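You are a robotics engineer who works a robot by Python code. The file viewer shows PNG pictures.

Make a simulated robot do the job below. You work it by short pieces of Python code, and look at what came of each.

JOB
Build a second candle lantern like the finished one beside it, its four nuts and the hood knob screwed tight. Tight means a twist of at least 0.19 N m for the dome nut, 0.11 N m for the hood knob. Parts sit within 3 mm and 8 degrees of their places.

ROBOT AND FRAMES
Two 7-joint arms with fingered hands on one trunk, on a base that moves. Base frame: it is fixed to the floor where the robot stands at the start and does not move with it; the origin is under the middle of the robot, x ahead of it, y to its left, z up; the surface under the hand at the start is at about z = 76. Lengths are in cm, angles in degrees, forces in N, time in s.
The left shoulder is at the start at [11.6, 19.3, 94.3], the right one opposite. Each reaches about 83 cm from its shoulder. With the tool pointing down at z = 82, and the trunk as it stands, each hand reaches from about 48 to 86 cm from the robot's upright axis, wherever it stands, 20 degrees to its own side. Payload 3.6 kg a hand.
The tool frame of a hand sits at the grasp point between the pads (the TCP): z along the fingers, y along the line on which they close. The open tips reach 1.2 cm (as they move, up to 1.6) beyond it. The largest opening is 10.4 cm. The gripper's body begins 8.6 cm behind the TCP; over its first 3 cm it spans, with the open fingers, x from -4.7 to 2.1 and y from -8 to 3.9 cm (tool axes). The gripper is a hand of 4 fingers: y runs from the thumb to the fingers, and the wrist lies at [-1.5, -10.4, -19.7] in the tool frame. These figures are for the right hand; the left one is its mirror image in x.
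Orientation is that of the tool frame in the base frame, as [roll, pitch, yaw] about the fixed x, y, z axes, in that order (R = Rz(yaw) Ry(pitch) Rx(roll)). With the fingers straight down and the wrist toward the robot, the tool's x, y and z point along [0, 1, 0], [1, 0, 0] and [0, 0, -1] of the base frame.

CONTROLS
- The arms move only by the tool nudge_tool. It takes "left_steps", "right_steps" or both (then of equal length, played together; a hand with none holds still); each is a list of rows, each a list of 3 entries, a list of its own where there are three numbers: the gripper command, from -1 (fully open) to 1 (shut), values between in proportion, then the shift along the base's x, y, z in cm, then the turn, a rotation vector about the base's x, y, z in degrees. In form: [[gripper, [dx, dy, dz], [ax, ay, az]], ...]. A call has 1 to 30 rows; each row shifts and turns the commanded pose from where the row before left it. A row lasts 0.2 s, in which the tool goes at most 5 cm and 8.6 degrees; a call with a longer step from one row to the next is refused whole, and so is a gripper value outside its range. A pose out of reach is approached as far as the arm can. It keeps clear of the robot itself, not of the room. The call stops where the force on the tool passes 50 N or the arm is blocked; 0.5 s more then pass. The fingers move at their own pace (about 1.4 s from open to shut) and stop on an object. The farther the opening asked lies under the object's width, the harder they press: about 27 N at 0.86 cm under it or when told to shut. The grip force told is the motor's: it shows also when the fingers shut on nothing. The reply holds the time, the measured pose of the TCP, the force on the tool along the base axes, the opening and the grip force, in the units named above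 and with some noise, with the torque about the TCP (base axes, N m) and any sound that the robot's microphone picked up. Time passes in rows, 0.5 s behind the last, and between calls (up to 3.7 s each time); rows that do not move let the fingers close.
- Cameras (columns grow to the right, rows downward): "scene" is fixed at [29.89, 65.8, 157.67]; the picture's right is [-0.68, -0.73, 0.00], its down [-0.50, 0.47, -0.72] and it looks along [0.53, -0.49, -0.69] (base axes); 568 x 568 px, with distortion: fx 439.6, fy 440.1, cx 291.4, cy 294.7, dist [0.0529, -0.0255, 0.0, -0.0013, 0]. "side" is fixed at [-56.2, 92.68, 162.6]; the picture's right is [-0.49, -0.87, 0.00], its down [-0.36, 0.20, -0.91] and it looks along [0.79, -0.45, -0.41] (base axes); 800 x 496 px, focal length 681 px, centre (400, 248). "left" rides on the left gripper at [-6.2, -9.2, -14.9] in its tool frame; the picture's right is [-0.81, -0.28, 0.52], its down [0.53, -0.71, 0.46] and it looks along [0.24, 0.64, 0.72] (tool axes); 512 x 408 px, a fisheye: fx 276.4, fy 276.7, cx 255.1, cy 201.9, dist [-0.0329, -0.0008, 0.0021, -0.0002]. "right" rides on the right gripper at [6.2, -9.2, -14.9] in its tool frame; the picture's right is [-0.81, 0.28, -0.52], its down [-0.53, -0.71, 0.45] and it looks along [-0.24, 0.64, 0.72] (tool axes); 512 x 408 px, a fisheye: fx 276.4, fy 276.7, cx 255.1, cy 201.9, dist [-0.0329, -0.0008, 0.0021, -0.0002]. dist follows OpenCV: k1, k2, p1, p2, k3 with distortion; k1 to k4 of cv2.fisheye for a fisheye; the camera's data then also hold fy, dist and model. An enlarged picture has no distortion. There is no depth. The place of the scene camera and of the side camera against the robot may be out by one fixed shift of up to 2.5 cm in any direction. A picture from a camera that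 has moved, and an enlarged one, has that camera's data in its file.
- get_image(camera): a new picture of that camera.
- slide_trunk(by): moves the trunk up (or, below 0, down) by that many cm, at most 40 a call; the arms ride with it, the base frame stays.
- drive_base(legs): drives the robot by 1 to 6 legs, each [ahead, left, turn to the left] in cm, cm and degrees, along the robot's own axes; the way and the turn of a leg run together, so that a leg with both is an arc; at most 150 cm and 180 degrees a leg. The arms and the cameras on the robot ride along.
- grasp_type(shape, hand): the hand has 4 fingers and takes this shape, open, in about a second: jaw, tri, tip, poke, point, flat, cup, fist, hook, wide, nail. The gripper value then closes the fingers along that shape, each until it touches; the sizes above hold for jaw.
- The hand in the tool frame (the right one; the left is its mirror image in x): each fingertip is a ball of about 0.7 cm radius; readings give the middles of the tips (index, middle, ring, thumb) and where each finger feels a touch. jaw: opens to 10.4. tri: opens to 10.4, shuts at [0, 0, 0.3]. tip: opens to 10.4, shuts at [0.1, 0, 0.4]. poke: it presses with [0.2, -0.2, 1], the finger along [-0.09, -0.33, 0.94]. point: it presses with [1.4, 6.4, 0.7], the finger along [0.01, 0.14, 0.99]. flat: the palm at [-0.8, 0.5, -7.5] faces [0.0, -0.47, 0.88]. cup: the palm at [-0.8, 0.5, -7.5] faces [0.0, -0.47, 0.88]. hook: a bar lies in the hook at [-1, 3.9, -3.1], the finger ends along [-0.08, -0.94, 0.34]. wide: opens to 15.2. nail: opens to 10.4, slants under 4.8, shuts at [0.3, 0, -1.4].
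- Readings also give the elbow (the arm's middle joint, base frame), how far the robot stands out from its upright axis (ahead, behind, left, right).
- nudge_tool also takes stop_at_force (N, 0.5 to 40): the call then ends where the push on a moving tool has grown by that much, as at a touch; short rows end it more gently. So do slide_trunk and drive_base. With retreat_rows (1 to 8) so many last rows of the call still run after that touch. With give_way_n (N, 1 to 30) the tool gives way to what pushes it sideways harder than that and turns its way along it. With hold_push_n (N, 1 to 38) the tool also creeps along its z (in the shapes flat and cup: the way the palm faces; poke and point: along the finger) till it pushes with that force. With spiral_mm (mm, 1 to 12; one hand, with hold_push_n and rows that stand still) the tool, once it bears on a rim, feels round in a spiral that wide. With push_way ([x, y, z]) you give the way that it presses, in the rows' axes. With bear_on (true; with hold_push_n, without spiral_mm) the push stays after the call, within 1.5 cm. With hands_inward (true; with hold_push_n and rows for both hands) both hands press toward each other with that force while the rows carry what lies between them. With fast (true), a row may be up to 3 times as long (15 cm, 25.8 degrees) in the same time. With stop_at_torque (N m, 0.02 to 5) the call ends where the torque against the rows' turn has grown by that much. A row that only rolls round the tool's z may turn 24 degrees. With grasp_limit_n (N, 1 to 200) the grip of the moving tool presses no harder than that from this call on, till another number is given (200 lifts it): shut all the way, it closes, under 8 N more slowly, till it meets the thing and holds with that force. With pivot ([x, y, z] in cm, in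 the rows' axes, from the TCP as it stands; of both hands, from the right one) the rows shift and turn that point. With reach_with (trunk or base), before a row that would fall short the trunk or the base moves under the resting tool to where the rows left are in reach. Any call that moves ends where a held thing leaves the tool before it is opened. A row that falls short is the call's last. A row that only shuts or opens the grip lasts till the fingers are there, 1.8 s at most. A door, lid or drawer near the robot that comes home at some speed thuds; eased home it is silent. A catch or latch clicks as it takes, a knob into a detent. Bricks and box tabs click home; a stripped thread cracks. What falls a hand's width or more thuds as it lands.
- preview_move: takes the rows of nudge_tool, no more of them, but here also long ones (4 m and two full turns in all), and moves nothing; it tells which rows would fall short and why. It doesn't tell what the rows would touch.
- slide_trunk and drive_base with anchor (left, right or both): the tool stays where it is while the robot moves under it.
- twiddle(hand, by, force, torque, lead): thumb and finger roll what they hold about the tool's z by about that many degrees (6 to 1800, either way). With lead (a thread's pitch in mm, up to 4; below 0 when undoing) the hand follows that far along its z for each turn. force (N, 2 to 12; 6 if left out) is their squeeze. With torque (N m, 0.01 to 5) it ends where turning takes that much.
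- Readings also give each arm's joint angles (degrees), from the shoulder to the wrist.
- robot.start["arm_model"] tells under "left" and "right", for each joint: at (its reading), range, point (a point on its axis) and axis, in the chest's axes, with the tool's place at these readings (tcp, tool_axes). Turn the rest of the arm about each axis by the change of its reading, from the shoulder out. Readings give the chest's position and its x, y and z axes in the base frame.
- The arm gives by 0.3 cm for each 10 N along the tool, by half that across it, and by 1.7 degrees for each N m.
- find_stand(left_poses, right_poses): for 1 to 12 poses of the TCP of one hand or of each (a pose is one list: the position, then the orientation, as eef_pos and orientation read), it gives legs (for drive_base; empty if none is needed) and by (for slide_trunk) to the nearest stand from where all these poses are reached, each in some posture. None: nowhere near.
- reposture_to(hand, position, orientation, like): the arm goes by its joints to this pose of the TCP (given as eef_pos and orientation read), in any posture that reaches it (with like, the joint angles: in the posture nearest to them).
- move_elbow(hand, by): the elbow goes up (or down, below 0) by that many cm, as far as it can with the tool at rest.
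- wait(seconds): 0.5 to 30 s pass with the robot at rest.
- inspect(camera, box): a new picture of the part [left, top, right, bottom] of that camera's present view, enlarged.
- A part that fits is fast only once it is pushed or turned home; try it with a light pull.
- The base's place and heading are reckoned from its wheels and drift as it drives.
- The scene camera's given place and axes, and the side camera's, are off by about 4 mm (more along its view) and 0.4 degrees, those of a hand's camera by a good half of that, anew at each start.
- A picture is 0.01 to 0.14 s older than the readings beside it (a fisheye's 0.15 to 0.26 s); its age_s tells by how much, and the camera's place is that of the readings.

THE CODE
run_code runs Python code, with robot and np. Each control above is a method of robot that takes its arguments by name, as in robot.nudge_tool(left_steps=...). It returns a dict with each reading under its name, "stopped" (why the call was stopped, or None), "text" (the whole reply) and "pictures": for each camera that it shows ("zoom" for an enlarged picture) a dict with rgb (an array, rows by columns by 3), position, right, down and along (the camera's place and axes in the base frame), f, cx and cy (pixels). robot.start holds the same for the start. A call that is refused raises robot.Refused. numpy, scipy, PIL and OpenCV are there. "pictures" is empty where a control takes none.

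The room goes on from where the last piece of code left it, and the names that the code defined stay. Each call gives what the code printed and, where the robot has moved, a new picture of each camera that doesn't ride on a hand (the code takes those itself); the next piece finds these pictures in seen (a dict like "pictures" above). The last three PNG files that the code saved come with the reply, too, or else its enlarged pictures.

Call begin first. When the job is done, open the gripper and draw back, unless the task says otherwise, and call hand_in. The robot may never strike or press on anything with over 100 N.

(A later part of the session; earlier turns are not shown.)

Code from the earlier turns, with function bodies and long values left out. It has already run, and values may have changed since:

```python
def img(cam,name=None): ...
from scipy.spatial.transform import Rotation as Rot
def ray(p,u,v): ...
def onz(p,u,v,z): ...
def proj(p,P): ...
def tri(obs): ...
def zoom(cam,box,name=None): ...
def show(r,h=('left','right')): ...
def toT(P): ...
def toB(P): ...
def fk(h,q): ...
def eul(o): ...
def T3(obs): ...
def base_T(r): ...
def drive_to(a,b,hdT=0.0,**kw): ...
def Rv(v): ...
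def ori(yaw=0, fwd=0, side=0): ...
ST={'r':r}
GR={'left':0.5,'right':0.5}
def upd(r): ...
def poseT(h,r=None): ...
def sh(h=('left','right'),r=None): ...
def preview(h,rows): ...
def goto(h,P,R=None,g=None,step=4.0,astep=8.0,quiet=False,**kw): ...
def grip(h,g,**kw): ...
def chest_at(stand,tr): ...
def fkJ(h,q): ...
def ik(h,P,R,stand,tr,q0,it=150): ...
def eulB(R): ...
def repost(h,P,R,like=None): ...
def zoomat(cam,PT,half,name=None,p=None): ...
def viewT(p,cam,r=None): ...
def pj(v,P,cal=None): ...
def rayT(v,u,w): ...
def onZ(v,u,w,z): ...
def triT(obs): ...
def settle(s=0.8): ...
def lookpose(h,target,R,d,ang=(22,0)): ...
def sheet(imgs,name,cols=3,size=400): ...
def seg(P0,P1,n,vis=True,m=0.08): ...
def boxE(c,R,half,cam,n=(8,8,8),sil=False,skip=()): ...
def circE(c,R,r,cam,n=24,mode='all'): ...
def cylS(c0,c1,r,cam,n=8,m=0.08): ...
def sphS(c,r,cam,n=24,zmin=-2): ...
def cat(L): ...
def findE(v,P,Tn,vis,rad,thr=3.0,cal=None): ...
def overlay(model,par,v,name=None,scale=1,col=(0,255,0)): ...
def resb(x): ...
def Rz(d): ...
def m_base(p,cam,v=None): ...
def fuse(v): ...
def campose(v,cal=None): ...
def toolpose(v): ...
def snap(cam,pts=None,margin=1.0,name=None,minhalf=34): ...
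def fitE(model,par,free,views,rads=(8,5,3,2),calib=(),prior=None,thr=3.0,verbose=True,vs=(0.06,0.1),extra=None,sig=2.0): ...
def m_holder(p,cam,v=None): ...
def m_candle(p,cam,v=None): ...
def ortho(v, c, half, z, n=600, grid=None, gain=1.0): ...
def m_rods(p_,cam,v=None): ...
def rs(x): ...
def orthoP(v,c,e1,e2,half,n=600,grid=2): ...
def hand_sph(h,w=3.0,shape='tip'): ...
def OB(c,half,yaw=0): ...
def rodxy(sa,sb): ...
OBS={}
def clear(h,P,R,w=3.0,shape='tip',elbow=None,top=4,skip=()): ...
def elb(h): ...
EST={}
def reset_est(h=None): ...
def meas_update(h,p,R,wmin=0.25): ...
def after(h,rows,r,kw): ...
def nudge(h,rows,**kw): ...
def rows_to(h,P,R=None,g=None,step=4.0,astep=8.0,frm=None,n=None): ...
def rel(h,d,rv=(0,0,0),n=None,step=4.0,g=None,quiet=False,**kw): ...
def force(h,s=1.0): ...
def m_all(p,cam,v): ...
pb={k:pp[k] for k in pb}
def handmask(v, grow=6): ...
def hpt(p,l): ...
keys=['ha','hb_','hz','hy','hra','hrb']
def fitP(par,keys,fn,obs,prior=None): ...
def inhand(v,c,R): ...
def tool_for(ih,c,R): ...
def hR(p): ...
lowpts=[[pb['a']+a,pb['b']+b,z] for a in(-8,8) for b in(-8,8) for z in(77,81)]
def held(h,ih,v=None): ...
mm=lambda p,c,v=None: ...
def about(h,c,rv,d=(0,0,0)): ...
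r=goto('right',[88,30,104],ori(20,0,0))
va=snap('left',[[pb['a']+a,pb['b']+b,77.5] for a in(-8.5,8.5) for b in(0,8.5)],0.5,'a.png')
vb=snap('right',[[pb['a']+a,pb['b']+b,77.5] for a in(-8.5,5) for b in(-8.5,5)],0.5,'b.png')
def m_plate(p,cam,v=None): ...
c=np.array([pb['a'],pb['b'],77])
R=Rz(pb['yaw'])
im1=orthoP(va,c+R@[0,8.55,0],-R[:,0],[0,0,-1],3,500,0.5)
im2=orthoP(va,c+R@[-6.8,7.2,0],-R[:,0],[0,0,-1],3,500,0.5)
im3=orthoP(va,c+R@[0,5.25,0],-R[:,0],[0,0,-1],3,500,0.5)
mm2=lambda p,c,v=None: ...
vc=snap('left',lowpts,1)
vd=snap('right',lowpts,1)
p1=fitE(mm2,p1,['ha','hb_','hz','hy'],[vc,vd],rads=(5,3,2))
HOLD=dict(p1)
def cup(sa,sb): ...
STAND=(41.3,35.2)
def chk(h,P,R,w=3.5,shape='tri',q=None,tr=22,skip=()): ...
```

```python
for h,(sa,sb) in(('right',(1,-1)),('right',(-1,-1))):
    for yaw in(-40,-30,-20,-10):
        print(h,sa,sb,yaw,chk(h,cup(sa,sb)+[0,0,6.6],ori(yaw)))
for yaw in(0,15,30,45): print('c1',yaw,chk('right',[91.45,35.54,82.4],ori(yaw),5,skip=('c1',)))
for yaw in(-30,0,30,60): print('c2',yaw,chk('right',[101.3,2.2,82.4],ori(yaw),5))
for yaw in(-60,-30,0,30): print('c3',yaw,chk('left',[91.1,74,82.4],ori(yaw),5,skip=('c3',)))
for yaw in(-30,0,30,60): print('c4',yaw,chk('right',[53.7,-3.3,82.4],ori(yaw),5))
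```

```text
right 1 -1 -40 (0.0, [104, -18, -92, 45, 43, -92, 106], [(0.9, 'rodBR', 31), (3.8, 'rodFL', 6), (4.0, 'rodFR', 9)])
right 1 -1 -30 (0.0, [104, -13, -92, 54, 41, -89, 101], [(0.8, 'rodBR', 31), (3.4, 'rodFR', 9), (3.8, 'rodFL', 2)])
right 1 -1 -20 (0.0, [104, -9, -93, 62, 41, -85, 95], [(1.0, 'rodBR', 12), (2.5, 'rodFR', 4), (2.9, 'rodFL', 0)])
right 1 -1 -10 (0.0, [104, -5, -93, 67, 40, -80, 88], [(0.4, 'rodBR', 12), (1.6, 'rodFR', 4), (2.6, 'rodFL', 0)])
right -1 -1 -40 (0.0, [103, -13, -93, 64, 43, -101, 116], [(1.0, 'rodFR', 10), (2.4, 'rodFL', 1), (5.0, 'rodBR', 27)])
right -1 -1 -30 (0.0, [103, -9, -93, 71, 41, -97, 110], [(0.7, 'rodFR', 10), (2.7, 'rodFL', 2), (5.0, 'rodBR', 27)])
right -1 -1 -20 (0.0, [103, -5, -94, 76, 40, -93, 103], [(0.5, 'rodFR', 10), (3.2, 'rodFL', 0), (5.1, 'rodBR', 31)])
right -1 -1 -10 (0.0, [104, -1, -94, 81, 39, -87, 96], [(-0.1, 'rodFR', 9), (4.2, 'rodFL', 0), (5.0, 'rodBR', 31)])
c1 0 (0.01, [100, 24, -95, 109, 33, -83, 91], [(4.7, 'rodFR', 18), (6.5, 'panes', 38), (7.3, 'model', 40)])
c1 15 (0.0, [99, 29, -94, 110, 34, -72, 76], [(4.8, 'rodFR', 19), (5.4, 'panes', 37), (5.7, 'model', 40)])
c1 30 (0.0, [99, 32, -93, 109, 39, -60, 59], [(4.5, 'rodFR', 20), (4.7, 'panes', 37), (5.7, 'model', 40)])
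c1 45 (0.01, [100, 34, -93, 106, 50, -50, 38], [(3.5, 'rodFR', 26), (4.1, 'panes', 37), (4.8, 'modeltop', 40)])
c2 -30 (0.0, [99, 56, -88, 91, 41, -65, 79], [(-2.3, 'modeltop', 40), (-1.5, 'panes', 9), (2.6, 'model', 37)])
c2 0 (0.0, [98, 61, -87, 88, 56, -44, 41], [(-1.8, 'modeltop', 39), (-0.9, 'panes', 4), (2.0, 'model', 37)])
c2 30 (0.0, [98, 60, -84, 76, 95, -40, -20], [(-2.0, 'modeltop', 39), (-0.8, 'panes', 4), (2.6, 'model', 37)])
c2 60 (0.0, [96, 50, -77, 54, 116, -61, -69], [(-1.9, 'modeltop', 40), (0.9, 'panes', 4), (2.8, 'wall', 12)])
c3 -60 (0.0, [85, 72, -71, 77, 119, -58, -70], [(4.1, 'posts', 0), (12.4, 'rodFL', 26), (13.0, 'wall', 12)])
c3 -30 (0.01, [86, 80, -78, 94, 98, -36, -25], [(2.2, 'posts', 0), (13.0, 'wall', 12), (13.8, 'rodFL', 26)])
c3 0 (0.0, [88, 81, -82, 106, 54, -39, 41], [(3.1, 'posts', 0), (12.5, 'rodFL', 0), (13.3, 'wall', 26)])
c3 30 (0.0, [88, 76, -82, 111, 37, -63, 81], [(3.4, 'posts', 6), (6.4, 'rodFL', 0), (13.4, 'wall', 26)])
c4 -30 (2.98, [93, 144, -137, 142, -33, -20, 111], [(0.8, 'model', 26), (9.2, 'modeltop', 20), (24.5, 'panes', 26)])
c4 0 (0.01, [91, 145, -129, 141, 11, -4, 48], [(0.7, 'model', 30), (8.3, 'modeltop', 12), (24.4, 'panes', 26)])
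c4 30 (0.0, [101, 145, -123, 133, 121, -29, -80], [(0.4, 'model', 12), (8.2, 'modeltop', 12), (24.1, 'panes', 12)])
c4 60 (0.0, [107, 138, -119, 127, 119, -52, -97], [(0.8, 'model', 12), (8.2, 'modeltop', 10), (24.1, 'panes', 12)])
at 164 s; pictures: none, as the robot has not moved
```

```python
def gw(w,shape='tri'): return float(np.clip(1-2*(w+0.2)/10.4,-1,1))
def sync(h,v): meas_update(h,*toolpose(v),wmin=0.5)
def cpts(c): return [[c['ca']+a,c['cb']+b,z] for a in(-1.5,1.5) for b in(-1.5,1.5) for z in(c['cz']-6.7,c['cz'])]
CAND=dict(cl=6.65,cr=1.4)
def pick_candle(h,c,R,depth=0.9,wopen=4.6,F=10):
    goto(h,[c['ca'],c['cb'],c['cz']+3.5],R,g=gw(wopen),step=2.5,quiet=True,stop_at_force=5); settle()
    v=handmask(snap(h,cpts(c),1.5)); c=fitE(m_candle,c,['ca','cb'],[v],rads=(16,10,5,3),vs=None); sync(h,v)
    im=overlay(m_candle,c,v)
    r=goto(h,[c['ca'],c['cb'],c['cz']-depth+0.38],R,step=1.0,stop_at_force=3)
    if r['stopped']: return c,im
    r=grip(h,1.0,grasp_limit_n=F); sh(h); print(r[h+'_fingertips'],r.get(h+'_touch'))
    return c,im
c1=dict(CAND,ca=91.45,cb=35.54,cz=82.8)
r=goto('right',[91.45,35.0,96],ori(10),g=gw(4.6))
c1,im=pick_candle('right',c1,ori(10))
r=rel('right',[0,0,3],step=1); settle()
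v=handmask(snap('right',cpts(dict(c1,cz=c1['cz']+3)),1.5))
cq=dict(c1,cz=c1['cz']+3,cra=0,crb=0); ck=['ca','cb','cz','cra','crb']
cq=fitE(m_candle,cq,ck,[v],rads=(12,8,5,3),vs=None,prior=dict(cz=0.1))
sheet([im,overlay(m_candle,cq,v)],'a.png',2,512)
```

```text
right t=165 stop None T [91.52 35.11 95.79] rv [-0.   0.3  9.9] F [0.1 0.7 1. ] M [-0.01  0.04 -0.01] w 5.43 f 4.8 j [114  29 -84 117  51 -86  77]
ca=91.561(0.01) cb=35.494(0.01) | n,med [(46, 0.33)]
right t=172 stop None T [91.54 35.51 82.16] rv [-0.   0.2 10. ] F [-0.3  0.9 -0.1] M [ 0.02  0.01 -0.04] w 4.7 f 0.1 j [100  27 -95 110  33 -75  82]
right t=173 stop None T [91.54 35.52 82.19] rv [-0.   0.2 10. ] F [0.6 0.1 0.1] M [-0.02 -0.03  0.02] w 2.1 f 6.6 j [100  27 -95 110  33 -75  82]
[[0.95, 1.79, 0.38], [-0.9, 1.83, 0.39], [-2.49, -0.78, -5.63], [-0.01, -1.93, 0.34]] [[0.73, 1.28, 0.45], [-0.63, 1.34, 0.4], None, [0.11, -1.33, 0.32]]
right t=174 stop None T [91.48 35.52 85.28] rv [-0.1 -0.4 10.1] F [-0.3  0.7  1. ] M [-0.05  0.02 -0.02] w 2.12 f 8.8 j [102  28 -93 113  36 -79  81]
ca=91.630(0.07) cb=35.501(0.03) cz=85.796(0.09) cra=-0.048(0.29) crb=1.071(0.41) | n,med [(25, 0.1)]
at 175 s; pictures: scene, side, a.png
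```

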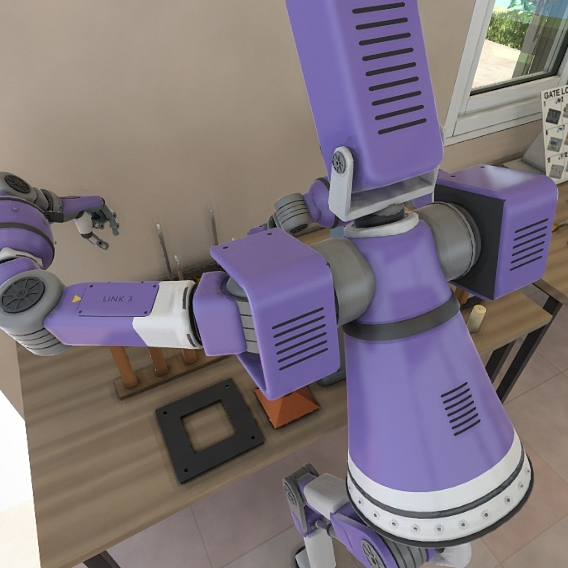

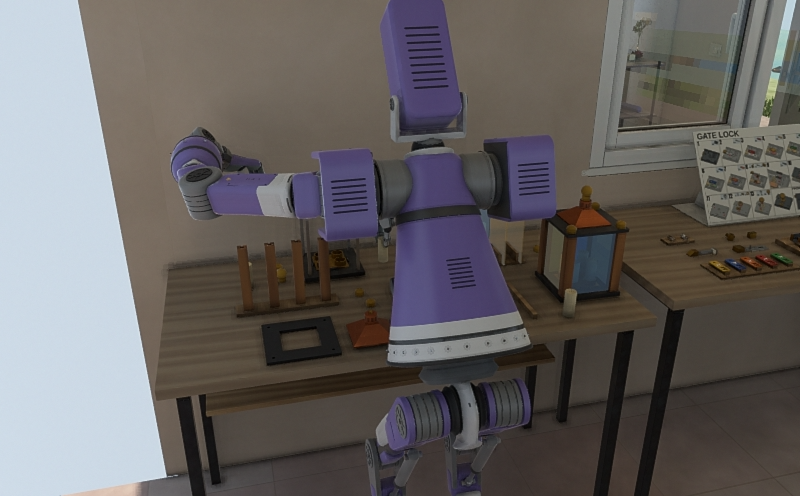

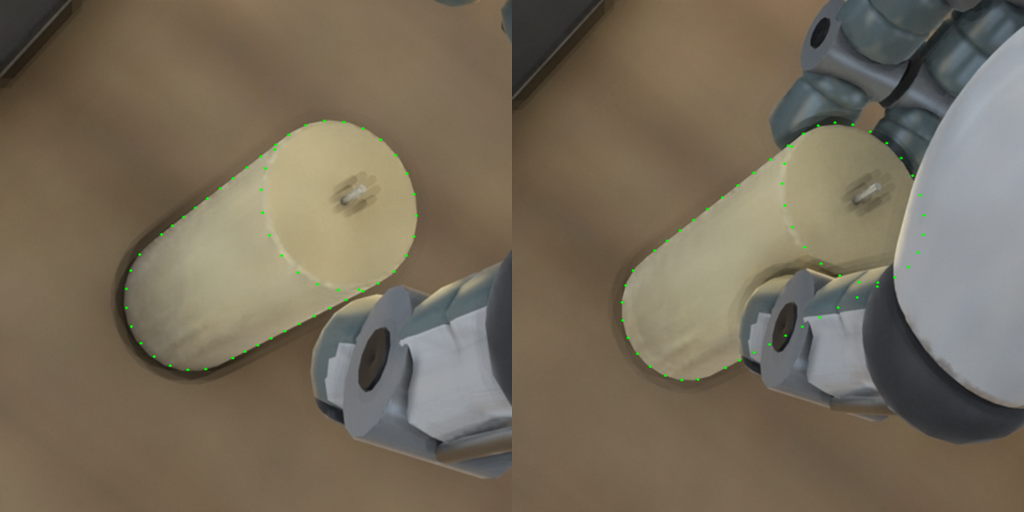

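```python
def cR(p): return Rv([p['cra'],p['crb'],0])
def cbot(p): return np.array([p['ca'],p['cb'],p['cz']])-cR(p)[:,2]*p['cl']
def cand_in_hand(v,cq):
    P,R=toolpose(v); return R.T@(np.array([cq['ca'],cq['cb'],cq['cz']])-P),R.T@cR(cq)[:,2]
def cand_pred(h,ih,v=None):
    P,R=toolpose(v) if v is not None else EST[h][:2]
    t=P+R@ih[0]; ax=R@ih[1]
    return dict(CAND,ca=t[0],cb=t[1],cz=t[2],cra=-np.degrees(ax[1]),crb=np.degrees(ax[0]))
def cand_tool(ih,bot,R):
    ax=R@ih[1]; Q=Rot.from_rotvec(np.cross(ax,[0,0,1])).as_matrix(); R=Q@R
    return np.array(bot)+[0,0,CAND['cl']]-R@ih[0],R
OTHER={'left':'right','right':'left'}
def m_cs(p,c,v=None): return m_holder(p,c)+m_base(p,c)+m_candle(p,c)
def cand_measure(h,ih,name='a.png'):
    settle(); cp=cand_pred(h,ih); pts=cpts(cp)+[[HOLD['ha']+a,HOLD['hb_']+b,77.6] for a in(-4.6,4.6) for b in(-4.6,4.6)]
    v1=handmask(snap(h,pts,0.8)); v2=snap(OTHER[h],pts,0.8)
    p={**HOLD,**cand_pred(h,ih,v1)}
    p=fitE(m_cs,p,ck,[v1,v2],rads=(8,5,3,2),prior=dict(cz=0.15,cra=2,crb=2))
    sheet([overlay(m_cs,p,v1),overlay(m_cs,p,v2)],name,2,560)
    return p
IHc=cand_in_hand(v,cq); del OBS['c1']
r=goto('right',[91.5,35.5,104],step=3,quiet=True)
P,R=cand_tool(IHc,cup(1,1)+[0,0,2.2],ori(3))
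r=goto('right',[P[0],P[1],104],R,step=3,quiet=True)
r=goto('right',P,R,step=2,stop_at_force=3)
p=cand_measure('right',IHc); print(cbot(p),cup(1,1))
```

```text
right t=187 stop None T [99.65 52.19 85.94] rv [-0.4 -1.4  3.1] F [-0.4 -0.5 -0.2] M [-0.01  0.02 -0.02] w 1.97 f 10.0 j [106  -9 -93  64  41 -73  78]
ca=99.886(0.03) cb=52.210(0.04) cz=86.630(0.05) cra=0.934(0.30) crb=0.300(0.24) | n,med [(223, 0.32), (237, 0.3)]
[99.85 52.32 79.98] [100.01  52.35  77.82]
at 187 s; pictures: scene, side, a.png
```

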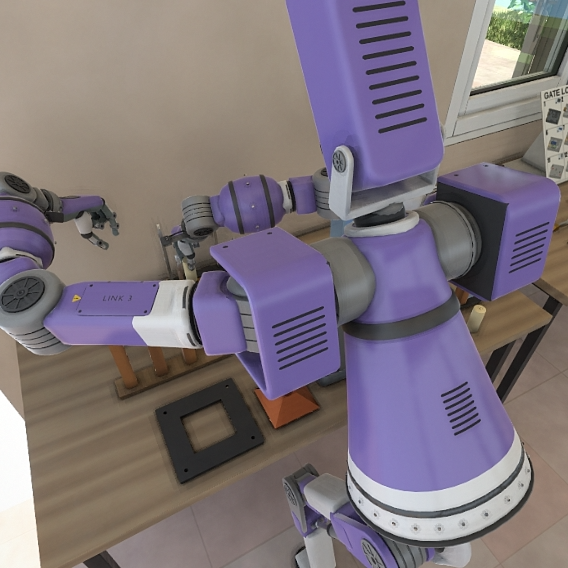

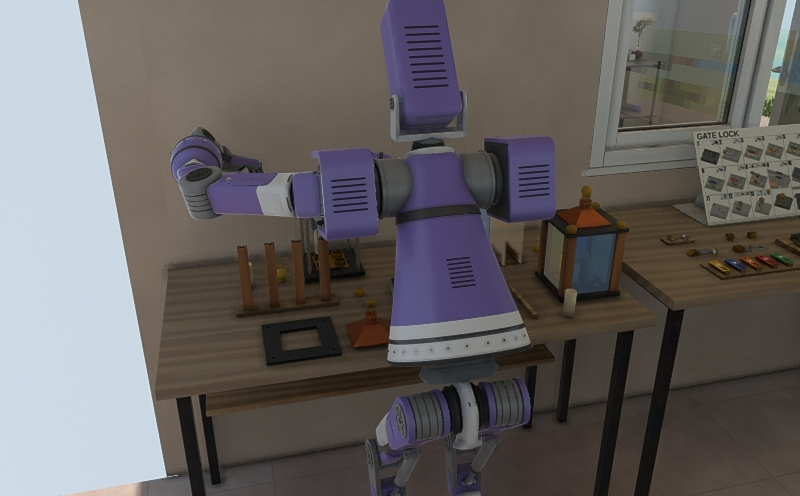

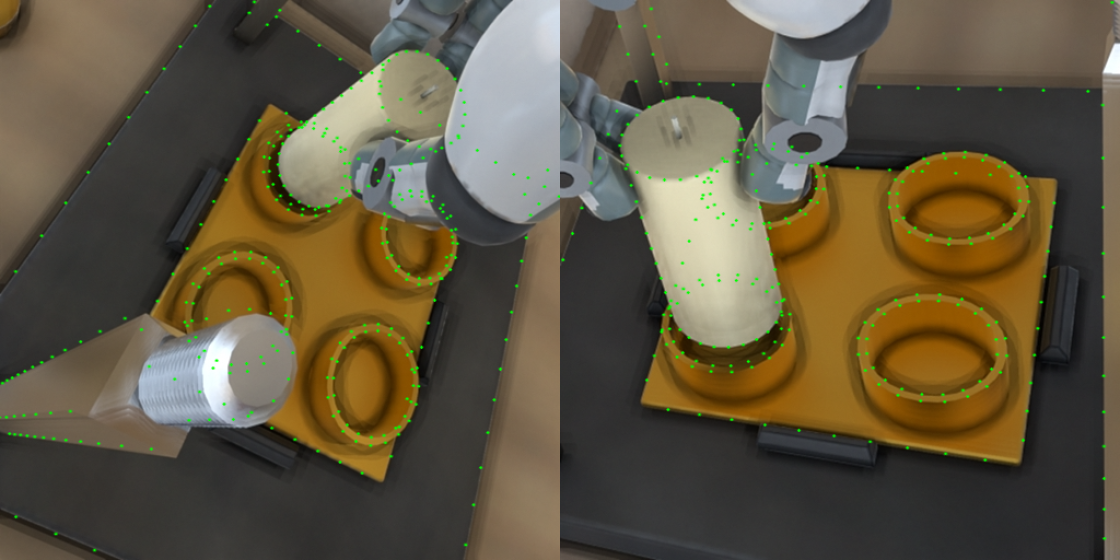

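```python
def cand_insert(h,p,tgt,extra=0.15):
    d=tgt-cbot(p); rel(h,[d[0],d[1],0],n=2,quiet=True)
    z0=EST[h][0][2]
    r=rel(h,[0,0,d[2]-extra],n=14,stop_at_force=2.5)
    print('went down',z0-poseT(h)[0][2],'of',-d[2]); return r
r=cand_insert('right',p,cup(1,1))
p=cand_measure('right',IHc); print(cbot(p),cup(1,1))
```

```text
right t=191 stop stopped in row 14 (right hand): the force on the tool changed by as much as was asked; the commanded pose now lies on the row's line, as far along as the tool got T [99.98 52.27 84.14] rv [-0.5 -1.4  3.2] F [-0.2 -0.5  0.2] M [ 0.01 -0.02  0.02] w 2.11 f 9.6 j [104 -10 -94  61  40 -71  78]
went down 1.9271423749931529 of 2.1639758794441804
ca=100.014(0.03) cb=52.328(0.05) cz=84.887(0.07) cra=-0.979(0.43) crb=-0.608(0.34) | n,med [(189, 0.47), (206, 0.37)]
[100.08  52.21  78.24] [100.01  52.35  77.82]
at 192 s; pictures: scene, side, a.png
```

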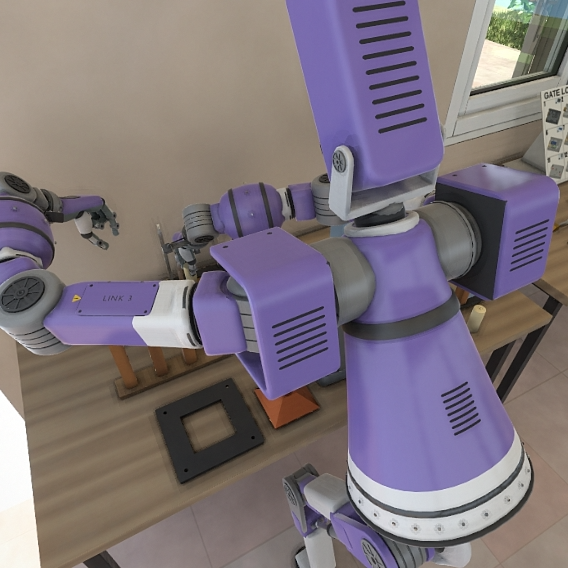

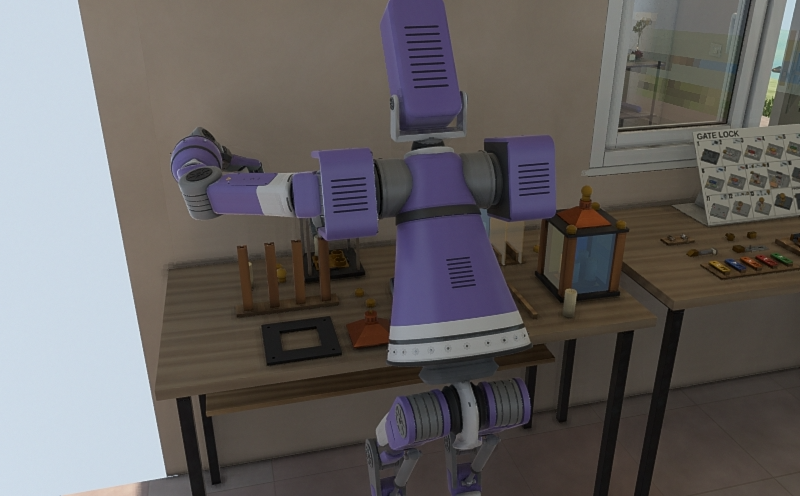

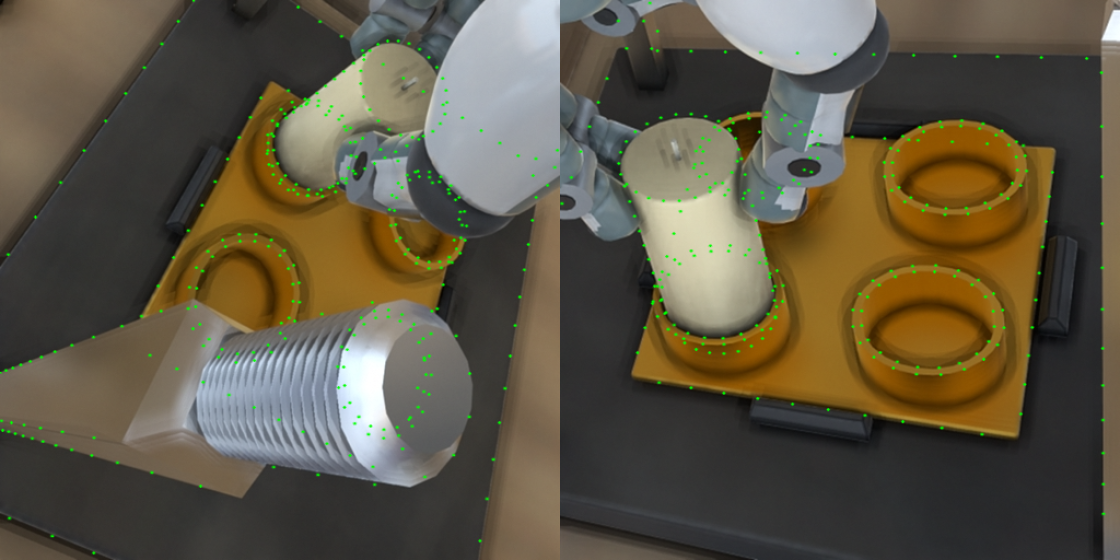

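```python
r=grip('right',gw(3.8)); r=rel('right',[0,0,20],step=2,stop_at_force=3)
r=goto('right',[90,30,103],ori(30,0,0)); settle()
def cand_check(sa,sb,name='a.png'):
    c=cup(sa,sb); cp=dict(CAND,ca=c[0],cb=c[1],cz=84.8,cra=0,crb=0)
    pts=cpts(cp)+[[HOLD['ha']+a,HOLD['hb_']+b,77.6] for a in(-4.6,4.6) for b in(-4.6,4.6)]
    vs_=[snap('left',pts,1.5),snap('right',pts,1.5)]
    def m(p,c,v=None):
        L=m_candle(p,c); return m_holder(p,c)+m_base(p,c)+L[:3]
    p=fitE(m,{**HOLD,**cp},ck,vs_,rads=(6,4,2),prior=dict(cra=3,crb=3)); print('cup',c)
    sheet([overlay(m,p,v) for v in vs_],name,2,512); return p
p=cand_check(1,1)
```

```text
right t=202 stop None T [ 99.84  52.33 104.09] rv [-0.5 -1.4  3.2] F [-0.3  0.7 -0.2] M [0.01 0.   0.  ] w 4.04 f 0.0 j [126  -9 -85  65  58 -84  71]
right t=204 stop None T [ 89.98  29.96 102.9 ] rv [ 0.1 -0.2 30.1] F [-0.3  0.4  0.3] M [ 0.01  0.   -0.01] w 4.04 f 0.0 j [121  44 -79 122  70 -75  50]
ca=100.030(0.02) cb=52.300(0.02) cz=84.756(0.02) cra=-0.103(0.39) crb=0.138(0.30) | n,med [(234, 0.26), (273, 0.23)]
cup [100.01  52.35  77.82]
at 205 s; pictures: scene, side, a.png
```

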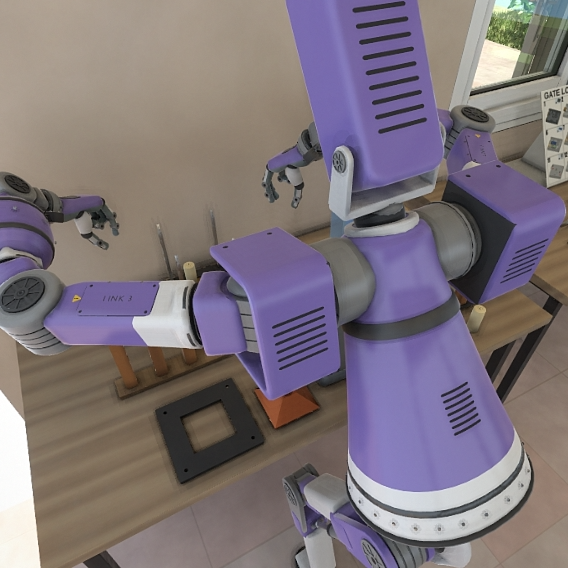

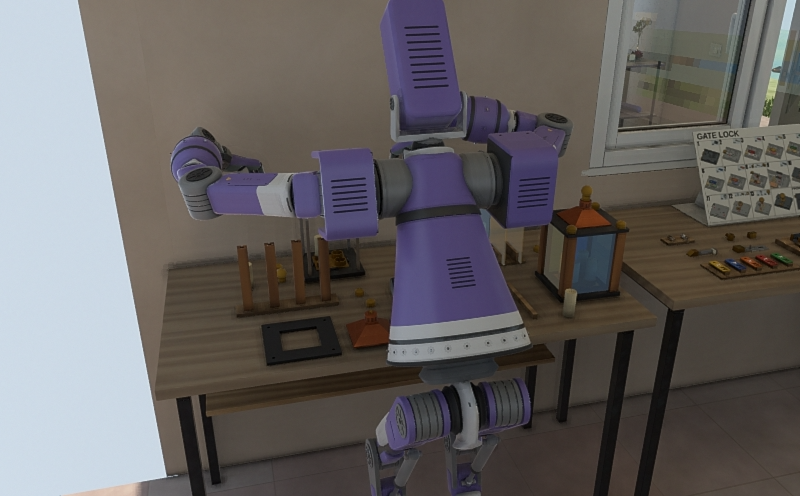

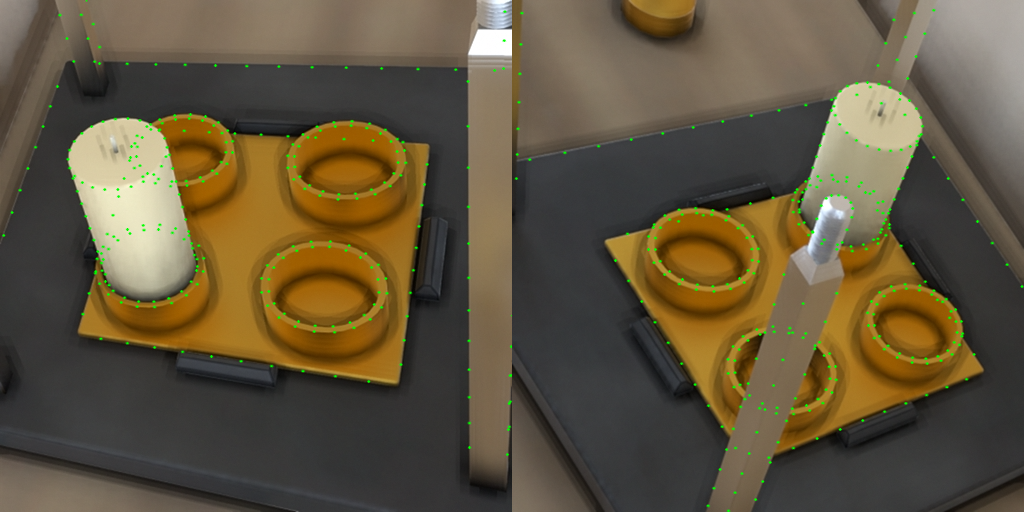

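```python
r=goto('left',[94,76,106],ori(-20,0,0),quiet=True)
r=upd(robot.grasp_type(shape='tri',hand='left')); GR['left']=-1
r=goto('left',[90,80,104],ori(-5,0,0),g=gw(4.6)); settle()
c3=dict(CAND,ca=91.1,cb=74,cz=82.8)
vc1=snap('left',cpts(c3),2)
r=goto('left',[82,78,108],ori(-25,-8,0)); settle()
ppts=[[76.5+a,b,z] for a in(-2,2) for b in(52,77) for z in(78,94.5)]
vp1=snap('left',ppts,1); vc2=snap('left',cpts(c3),2)
vp1a=snap('left',[[76.5,74.5,94.4],[76.5,68,94.4]],1.8); vp1b=snap('left',[[76.5,61.2,94.4],[76.5,54.6,94.4]],1.8)
c3=fitE(m_candle,c3,['ca','cb'],[vc1,vc2],rads=(30,16,8,4,2))
sheet([overlay(m_candle,c3,vc1),vp1['rgb'],vp1a['rgb'],vp1b['rgb']],'a.png',2,512)
```

```text
left t=208 stop None T [ 89.9   79.99 103.93] rv [ 0.3  0.2 -5. ] F [-0.1 -0.8  0.2] M [-0.   -0.03 -0.03] w 6.17 f 0.1 j [110  90 -67 102  88 -67   8]
left t=210 stop None T [ 81.94  77.95 107.88] rv [ -1.7   7.7 -24.8] F [-0.1  0.3  0.3] M [-0.01 -0.01 -0.04] w 4.8 f 0.0 j [113  94 -61 103 106 -84 -12]
ca=90.799(0.07) cb=73.459(0.06) | n,med [(53, 0.19), (50, 0.07)]
at 210 s; pictures: scene, side, a.png
```

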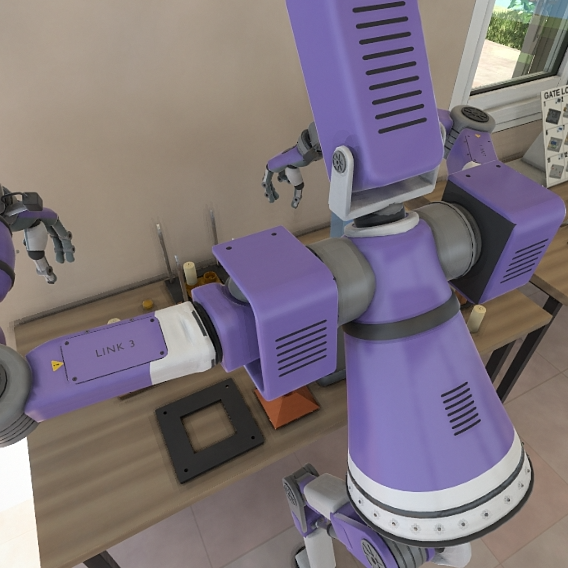

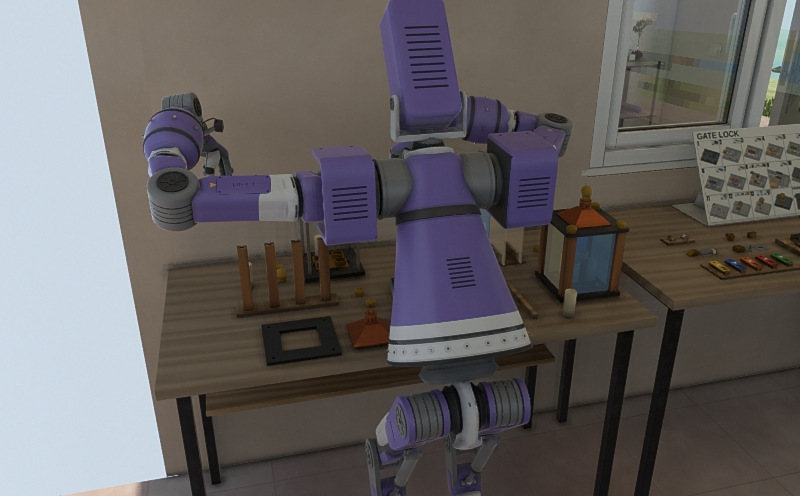

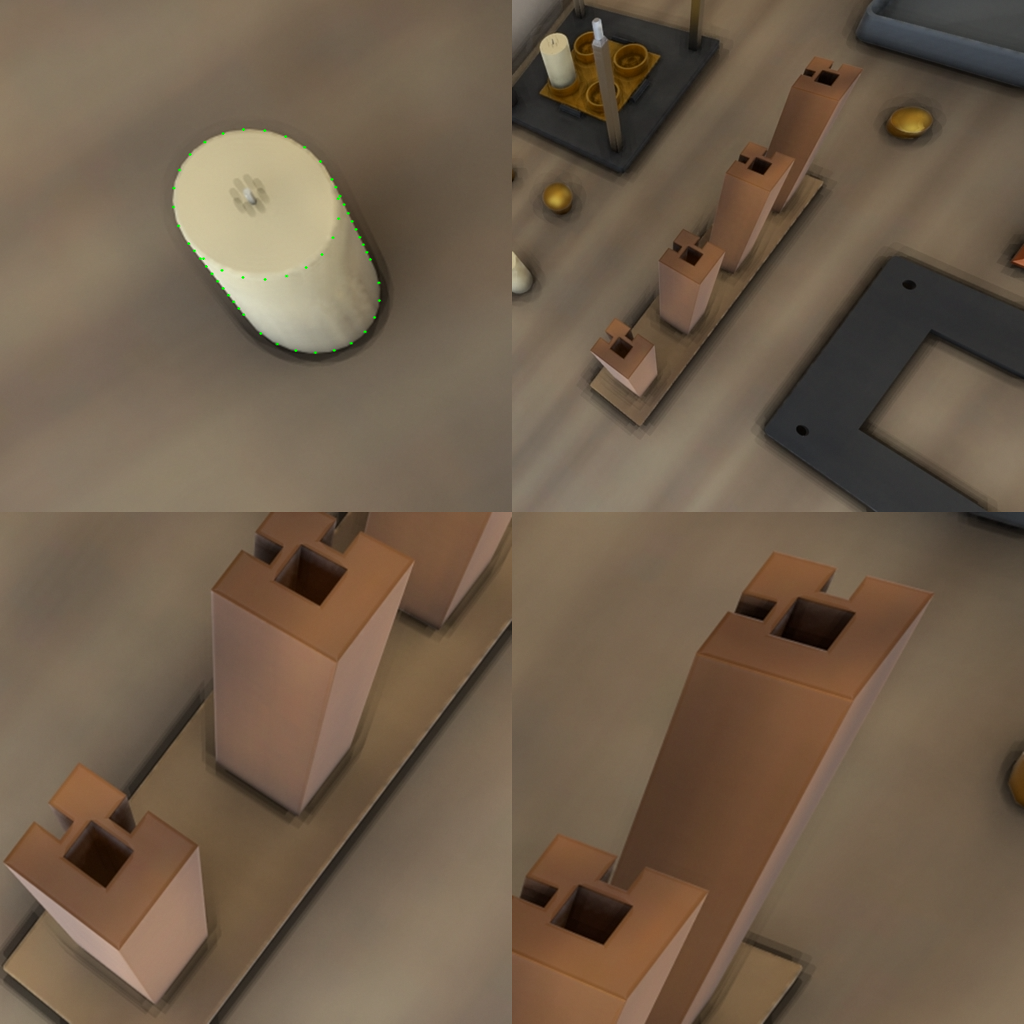

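```python
print(chk('left',[c3['ca'],c3['cb'],82.3],ori(10),5,skip=('c3',)))
r=goto('left',[c3['ca'],c3['cb'],104],ori(10),quiet=True)
r=goto('left',[c3['ca'],c3['cb'],90],ori(10),step=2.5,stop_at_force=4); print(elb('left'))
c3,im=pick_candle('left',c3,ori(10))
def lift_candle(h,c,dz=3):
    r=rel(h,[0,0,dz],step=1,quiet=True); settle()
    v=handmask(snap(h,cpts(dict(c,cz=c['cz']+dz)),1.5))
    cq=dict(c,cz=c['cz']+dz,cra=0,crb=0)
    cq=fitE(m_candle,cq,ck,[v],rads=(14,8,5,3),vs=None,prior=dict(cz=0.1))
    return cand_in_hand(v,cq),overlay(m_candle,cq,v)
IHc,im2=lift_candle('left',c3)
sheet([im,im2],'a.png',2,400)
```

```text
(0.01, [91, 80, -85, 109, 44, -46, 60], [(2.9, 'posts', 6), (10.2, 'rodFL', 0), (13.5, 'wall', 26)])
left t=218 stop None T [90.7  73.41 90.14] rv [-0.1 -0.1 10.1] F [-0.  -0.7 -0.2] M [-0.01  0.05  0.  ] w 4.8 f 0.2 j [ 94  84 -77 115  54 -55  52]
[ 54.36  85.07 114.56]
ca=90.884(0.01) cb=73.394(0.01) | n,med [(46, 0.42)]
left t=223 stop None T [90.93 73.52 82.13] rv [ 0. -0. 10.] F [ 0.2 -1.3 -0.7] M [ 0.01 -0.02  0.01] w 4.8 f 0.0 j [ 86  80 -81 109  43 -46  60]
left t=224 stop None T [90.91 73.55 82.15] rv [ 0.1 -0.1 10. ] F [-0.5  0.5 -0.3] M [ 0.02  0.01 -0.03] w 2.28 f 7.2 j [ 86  80 -81 109  43 -46  60]
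[[-0.83, 1.71, 0.43], [0.89, 1.63, 0.51], [2.55, -0.66, -5.49], [0.1, -2.1, 0.26]] [[-0.6, 1.21, 0.39], [0.71, 1.21, 0.38], None, [-0.05, -1.43, 0.36]]
ca=90.972(0.06) cb=73.453(0.04) cz=85.790(0.09) cra=0.284(0.23) crb=-0.246(0.34) | n,med [(26, 0.15)]
at 226 s; pictures: scene, side, a.png
```

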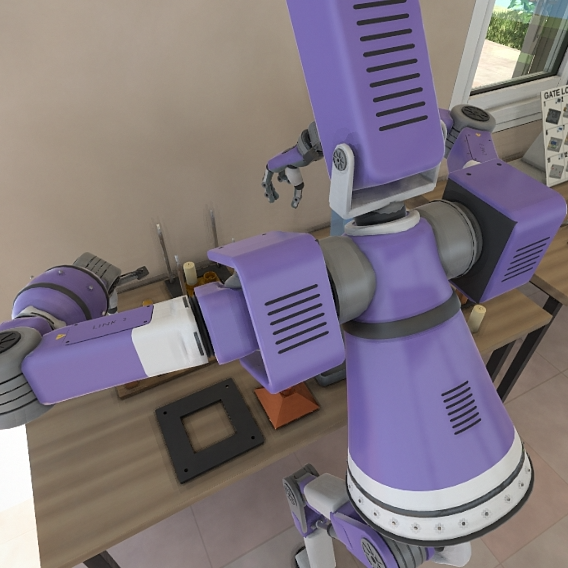

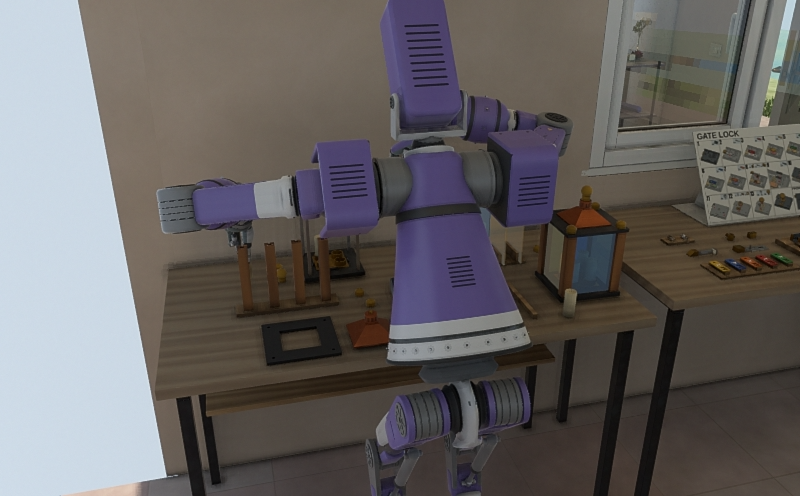

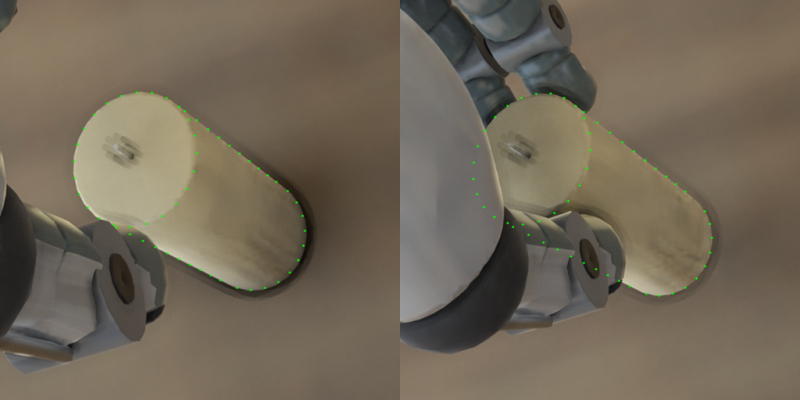

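```python
del OBS['c3']
OBSV={'right':([99,30,99],ori(50,0,15)),'left':([100,68,99],ori(-50,0,-15))}
print(chk('right',*OBSV['right']))
r=goto('right',*OBSV['right'],g=0.6,quiet=True)
def cand_carry(h,ih,sa,sb,yaw):
    p=EST[h][0]; goto(h,[p[0],p[1],104.5],step=3,quiet=True)
    P,R=cand_tool(ih,cup(sa,sb)+[0,0,2.2],ori(yaw))
    goto(h,[P[0],P[1],104.5],R,step=3,quiet=True)
    r=goto(h,P,R,step=2,stop_at_force=3); print(clear(h,*poseT(h),3,'tri',elb(h)))
    p=cand_measure(h,ih); print(cbot(p),cup(sa,sb)); return p
p=cand_carry('left',IHc,1,-1,-2)
```

```text
(0.0, [108, 44, -76, 95, 93, -49, 0], [(2.6, 'modeltop', 40), (5.0, 'wall', 12), (9.5, 'model', 40)])
left t=240 stop None T [100.11  47.28  86.  ] rv [-0.4  0.1 -2.3] F [-0.   0.5 -0.7] M [-0.01  0.01  0.  ] w 2.1 f 7.0 j [ 92  40 -75 101  39 -72  60]
[(2.0, 'rodBR', 26), (4.0, 'rodFR', 1), (4.5, 'wall', 31), (4.9, 'posts', 37)]
ca=100.021(0.03) cb=47.345(0.05) cz=86.642(0.05) cra=-0.593(0.37) crb=-0.412(0.27) | n,med [(225, 0.33), (226, 0.3)]
[100.07  47.28  79.99] [100.06  47.35  77.82]
at 240 s; pictures: scene, side, a.png
```

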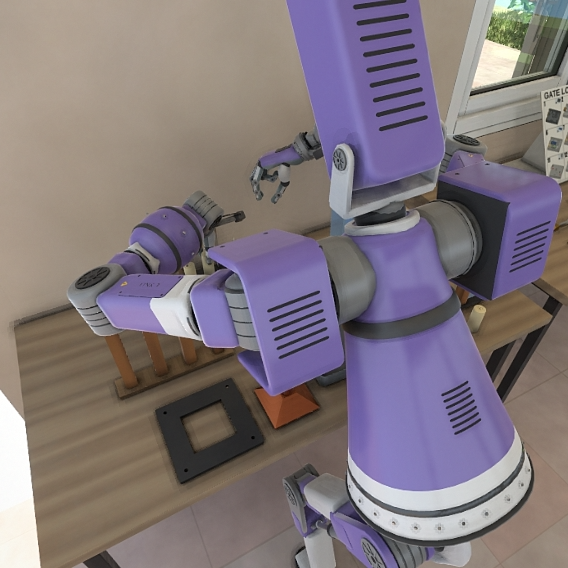

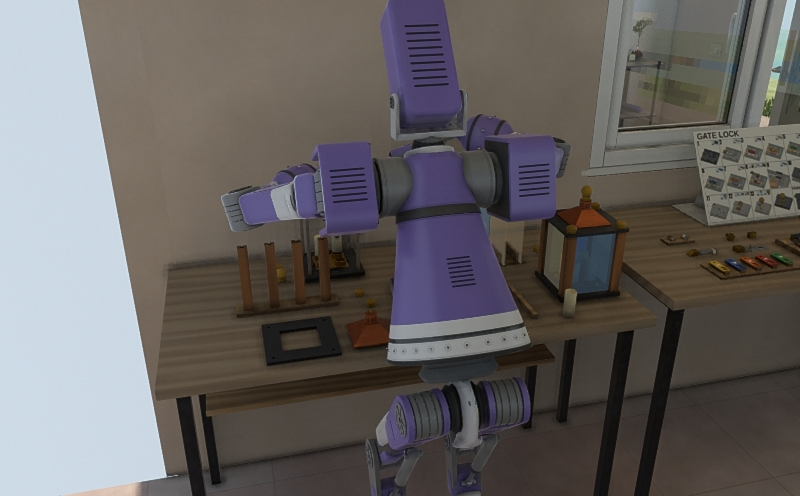

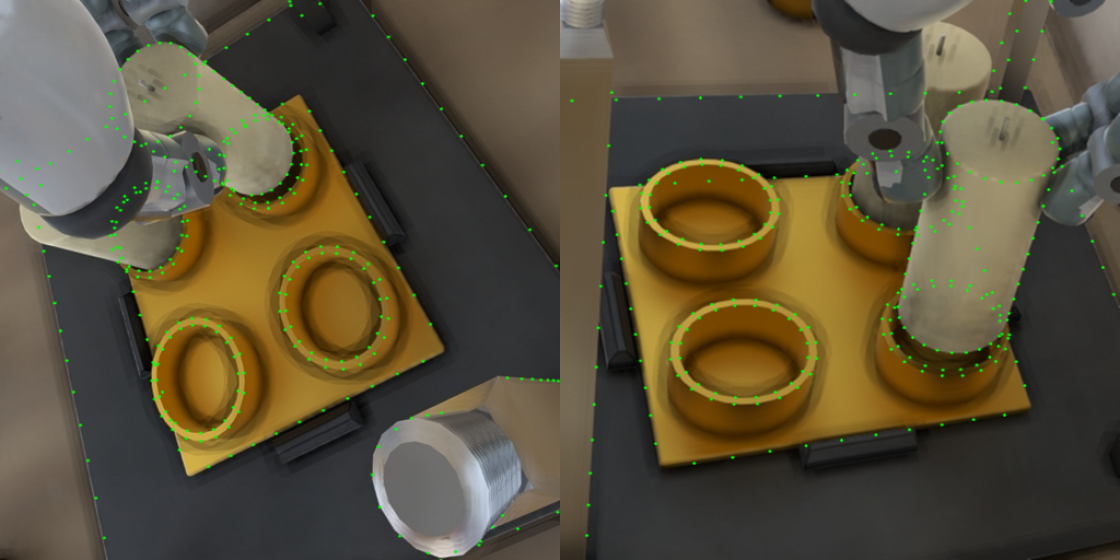

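```python
print(elb('right'),clear('right',*poseT('right'),3,'tri',elb('right')))
def cand_finish(h,p,sa,sb,wopen=3.8):
    r=cand_insert(h,p,cup(sa,sb)+[0,0,0.2]); 
    zb=cand_pred(h,IHc)['cz']; print('top now',zb)
    if zb>85.35: print('NOT IN'); return False
    grip(h,gw(wopen)); r=rel(h,[0,0,20],step=2,stop_at_force=3)
    if r['stopped']: return False
    goto(h,[OBSV[h][0][0]-4,OBSV[h][0][1],104],ori(-30 if h=='left' else 30),quiet=True); goto(h,*OBSV[h],quiet=True); settle()
    cand_check(sa,sb); return True
cand_finish('left',p,1,-1)
```

```text
[ 72.73  -3.74 111.56] [(2.5, 'modeltop', 40), (4.9, 'wall', 12), (9.1, 'model', 40), (10.8, 'rodBR', 24)]
left t=244 stop None T [99.98 47.37 84.09] rv [-0.3  0.2 -2.2] F [-0.3 -0.3  2.6] M [ 0.03 -0.02 -0.01] w 2.24 f 7.2 j [ 90  40 -75 100  37 -69  61]
went down 1.948719943122157 of 1.9751274939557106
top now 84.55150348863403
left t=254 stop None T [100.01  47.32 103.96] rv [-0.4  0.3 -2.1] F [-0.   0.8 -0.3] M [-0.01  0.02 -0.02] w 4.03 f 0.0 j [111  40 -66 103  57 -89  55]
ca=99.996(0.02) cb=47.363(0.02) cz=84.766(0.02) cra=-0.187(0.50) crb=-0.002(0.30) | n,med [(241, 0.3), (240, 0.24)]
cup [100.06  47.35  77.82]
at 258 s; pictures: scene, side, a.png
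```

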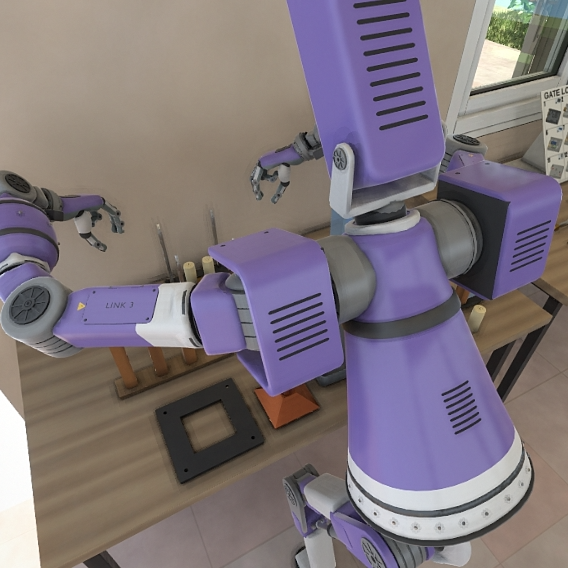

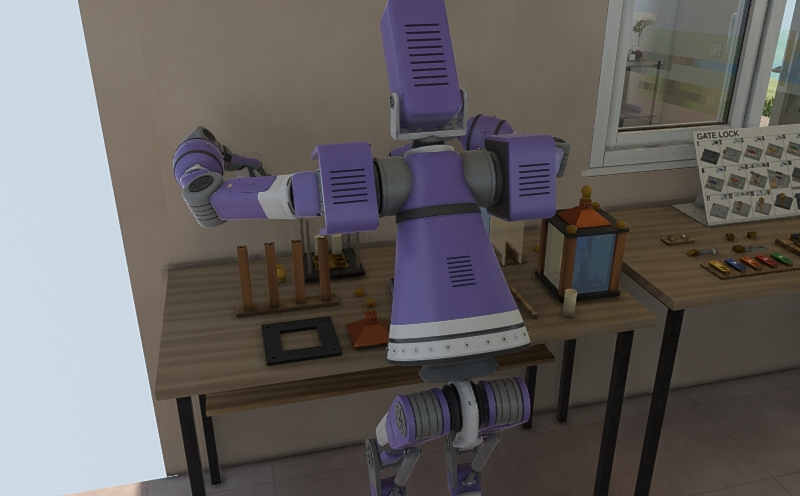

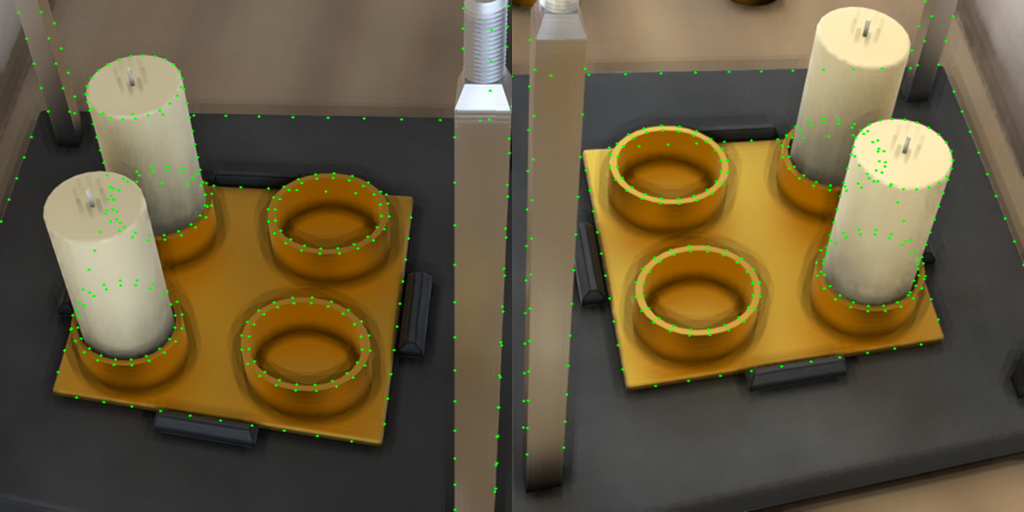

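```python
r=goto('left',[92,70,110],ori(-30,0,0),quiet=True)
r=goto('right',[97,24,112],ori(20,0,0),quiet=True)
panepts=[[a,b,z] for a in(83,96) for b in(-4,12) for z in(77,94)]+[[102,2,83]]
VP=[]
for P,R in [([98,8,112],ori(-15,-5,0)),([100,-4,112],ori(10,-12,0)),([92,14,114],ori(-30,5,-10))]:
    print(chk('right',P,R)); t=preview('right',rows_to('right',P,R))['text']
    if 'every row' not in t: print('skip',t[:200]); continue
    goto('right',P,R); settle(); print(elb('right')); VP.append(snap('right',panepts,1.5))
sheet([v['rgb'] for v in VP],'a.png',3,512)
```

```text
(0.0, [133, 54, -80, 96, 74, -94, 53], [(6.1, 'wall', 27), (10.7, 'modeltop', 40), (17.2, 'panes', 28)])
right t=262 stop None T [ 98.     7.99 111.82] rv [ -0.8   4.8 -14.9] F [-0.2  0.5  0.6] M [ 0.02  0.03 -0.01] w 1.89 f 0.0 j [131  54 -79  97  72 -94  54]
[ 68.48  -7.74 121.87]
(0.01, [131, 55, -75, 63, 88, -91, -1], [(3.1, 'wall', 12), (9.6, 'modeltop', 40), (17.5, 'panes', 24)])
right t=264 stop None T [ 99.95  -3.94 112.  ] rv [ 1.3 11.8 10. ] F [-0.1  0.2 -0.4] M [-0.03  0.02  0.03] w 1.89 f 0.0 j [130  55 -72  64  87 -92   0]
[ 68.14  -8.56 120.49]
(0.0, [139, 47, -83, 117, 65, -113, 86], [(13.0, 'modeltop', 40), (13.3, 'wall', 27), (18.8, 'panes', 23)])
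right t=267 stop None T [ 92.11  14.12 114.02] rv [ -8.5  -7.9 -29.4] F [-0.2 -0.1  0.3] M [ 0.02 -0.03  0.  ] w 1.89 f 0.0 j [ 141   47  -85  118   66 -112   87]
[ 70.52  -4.89 125.36]
at 267 s; pictures: scene, side, a.png
```

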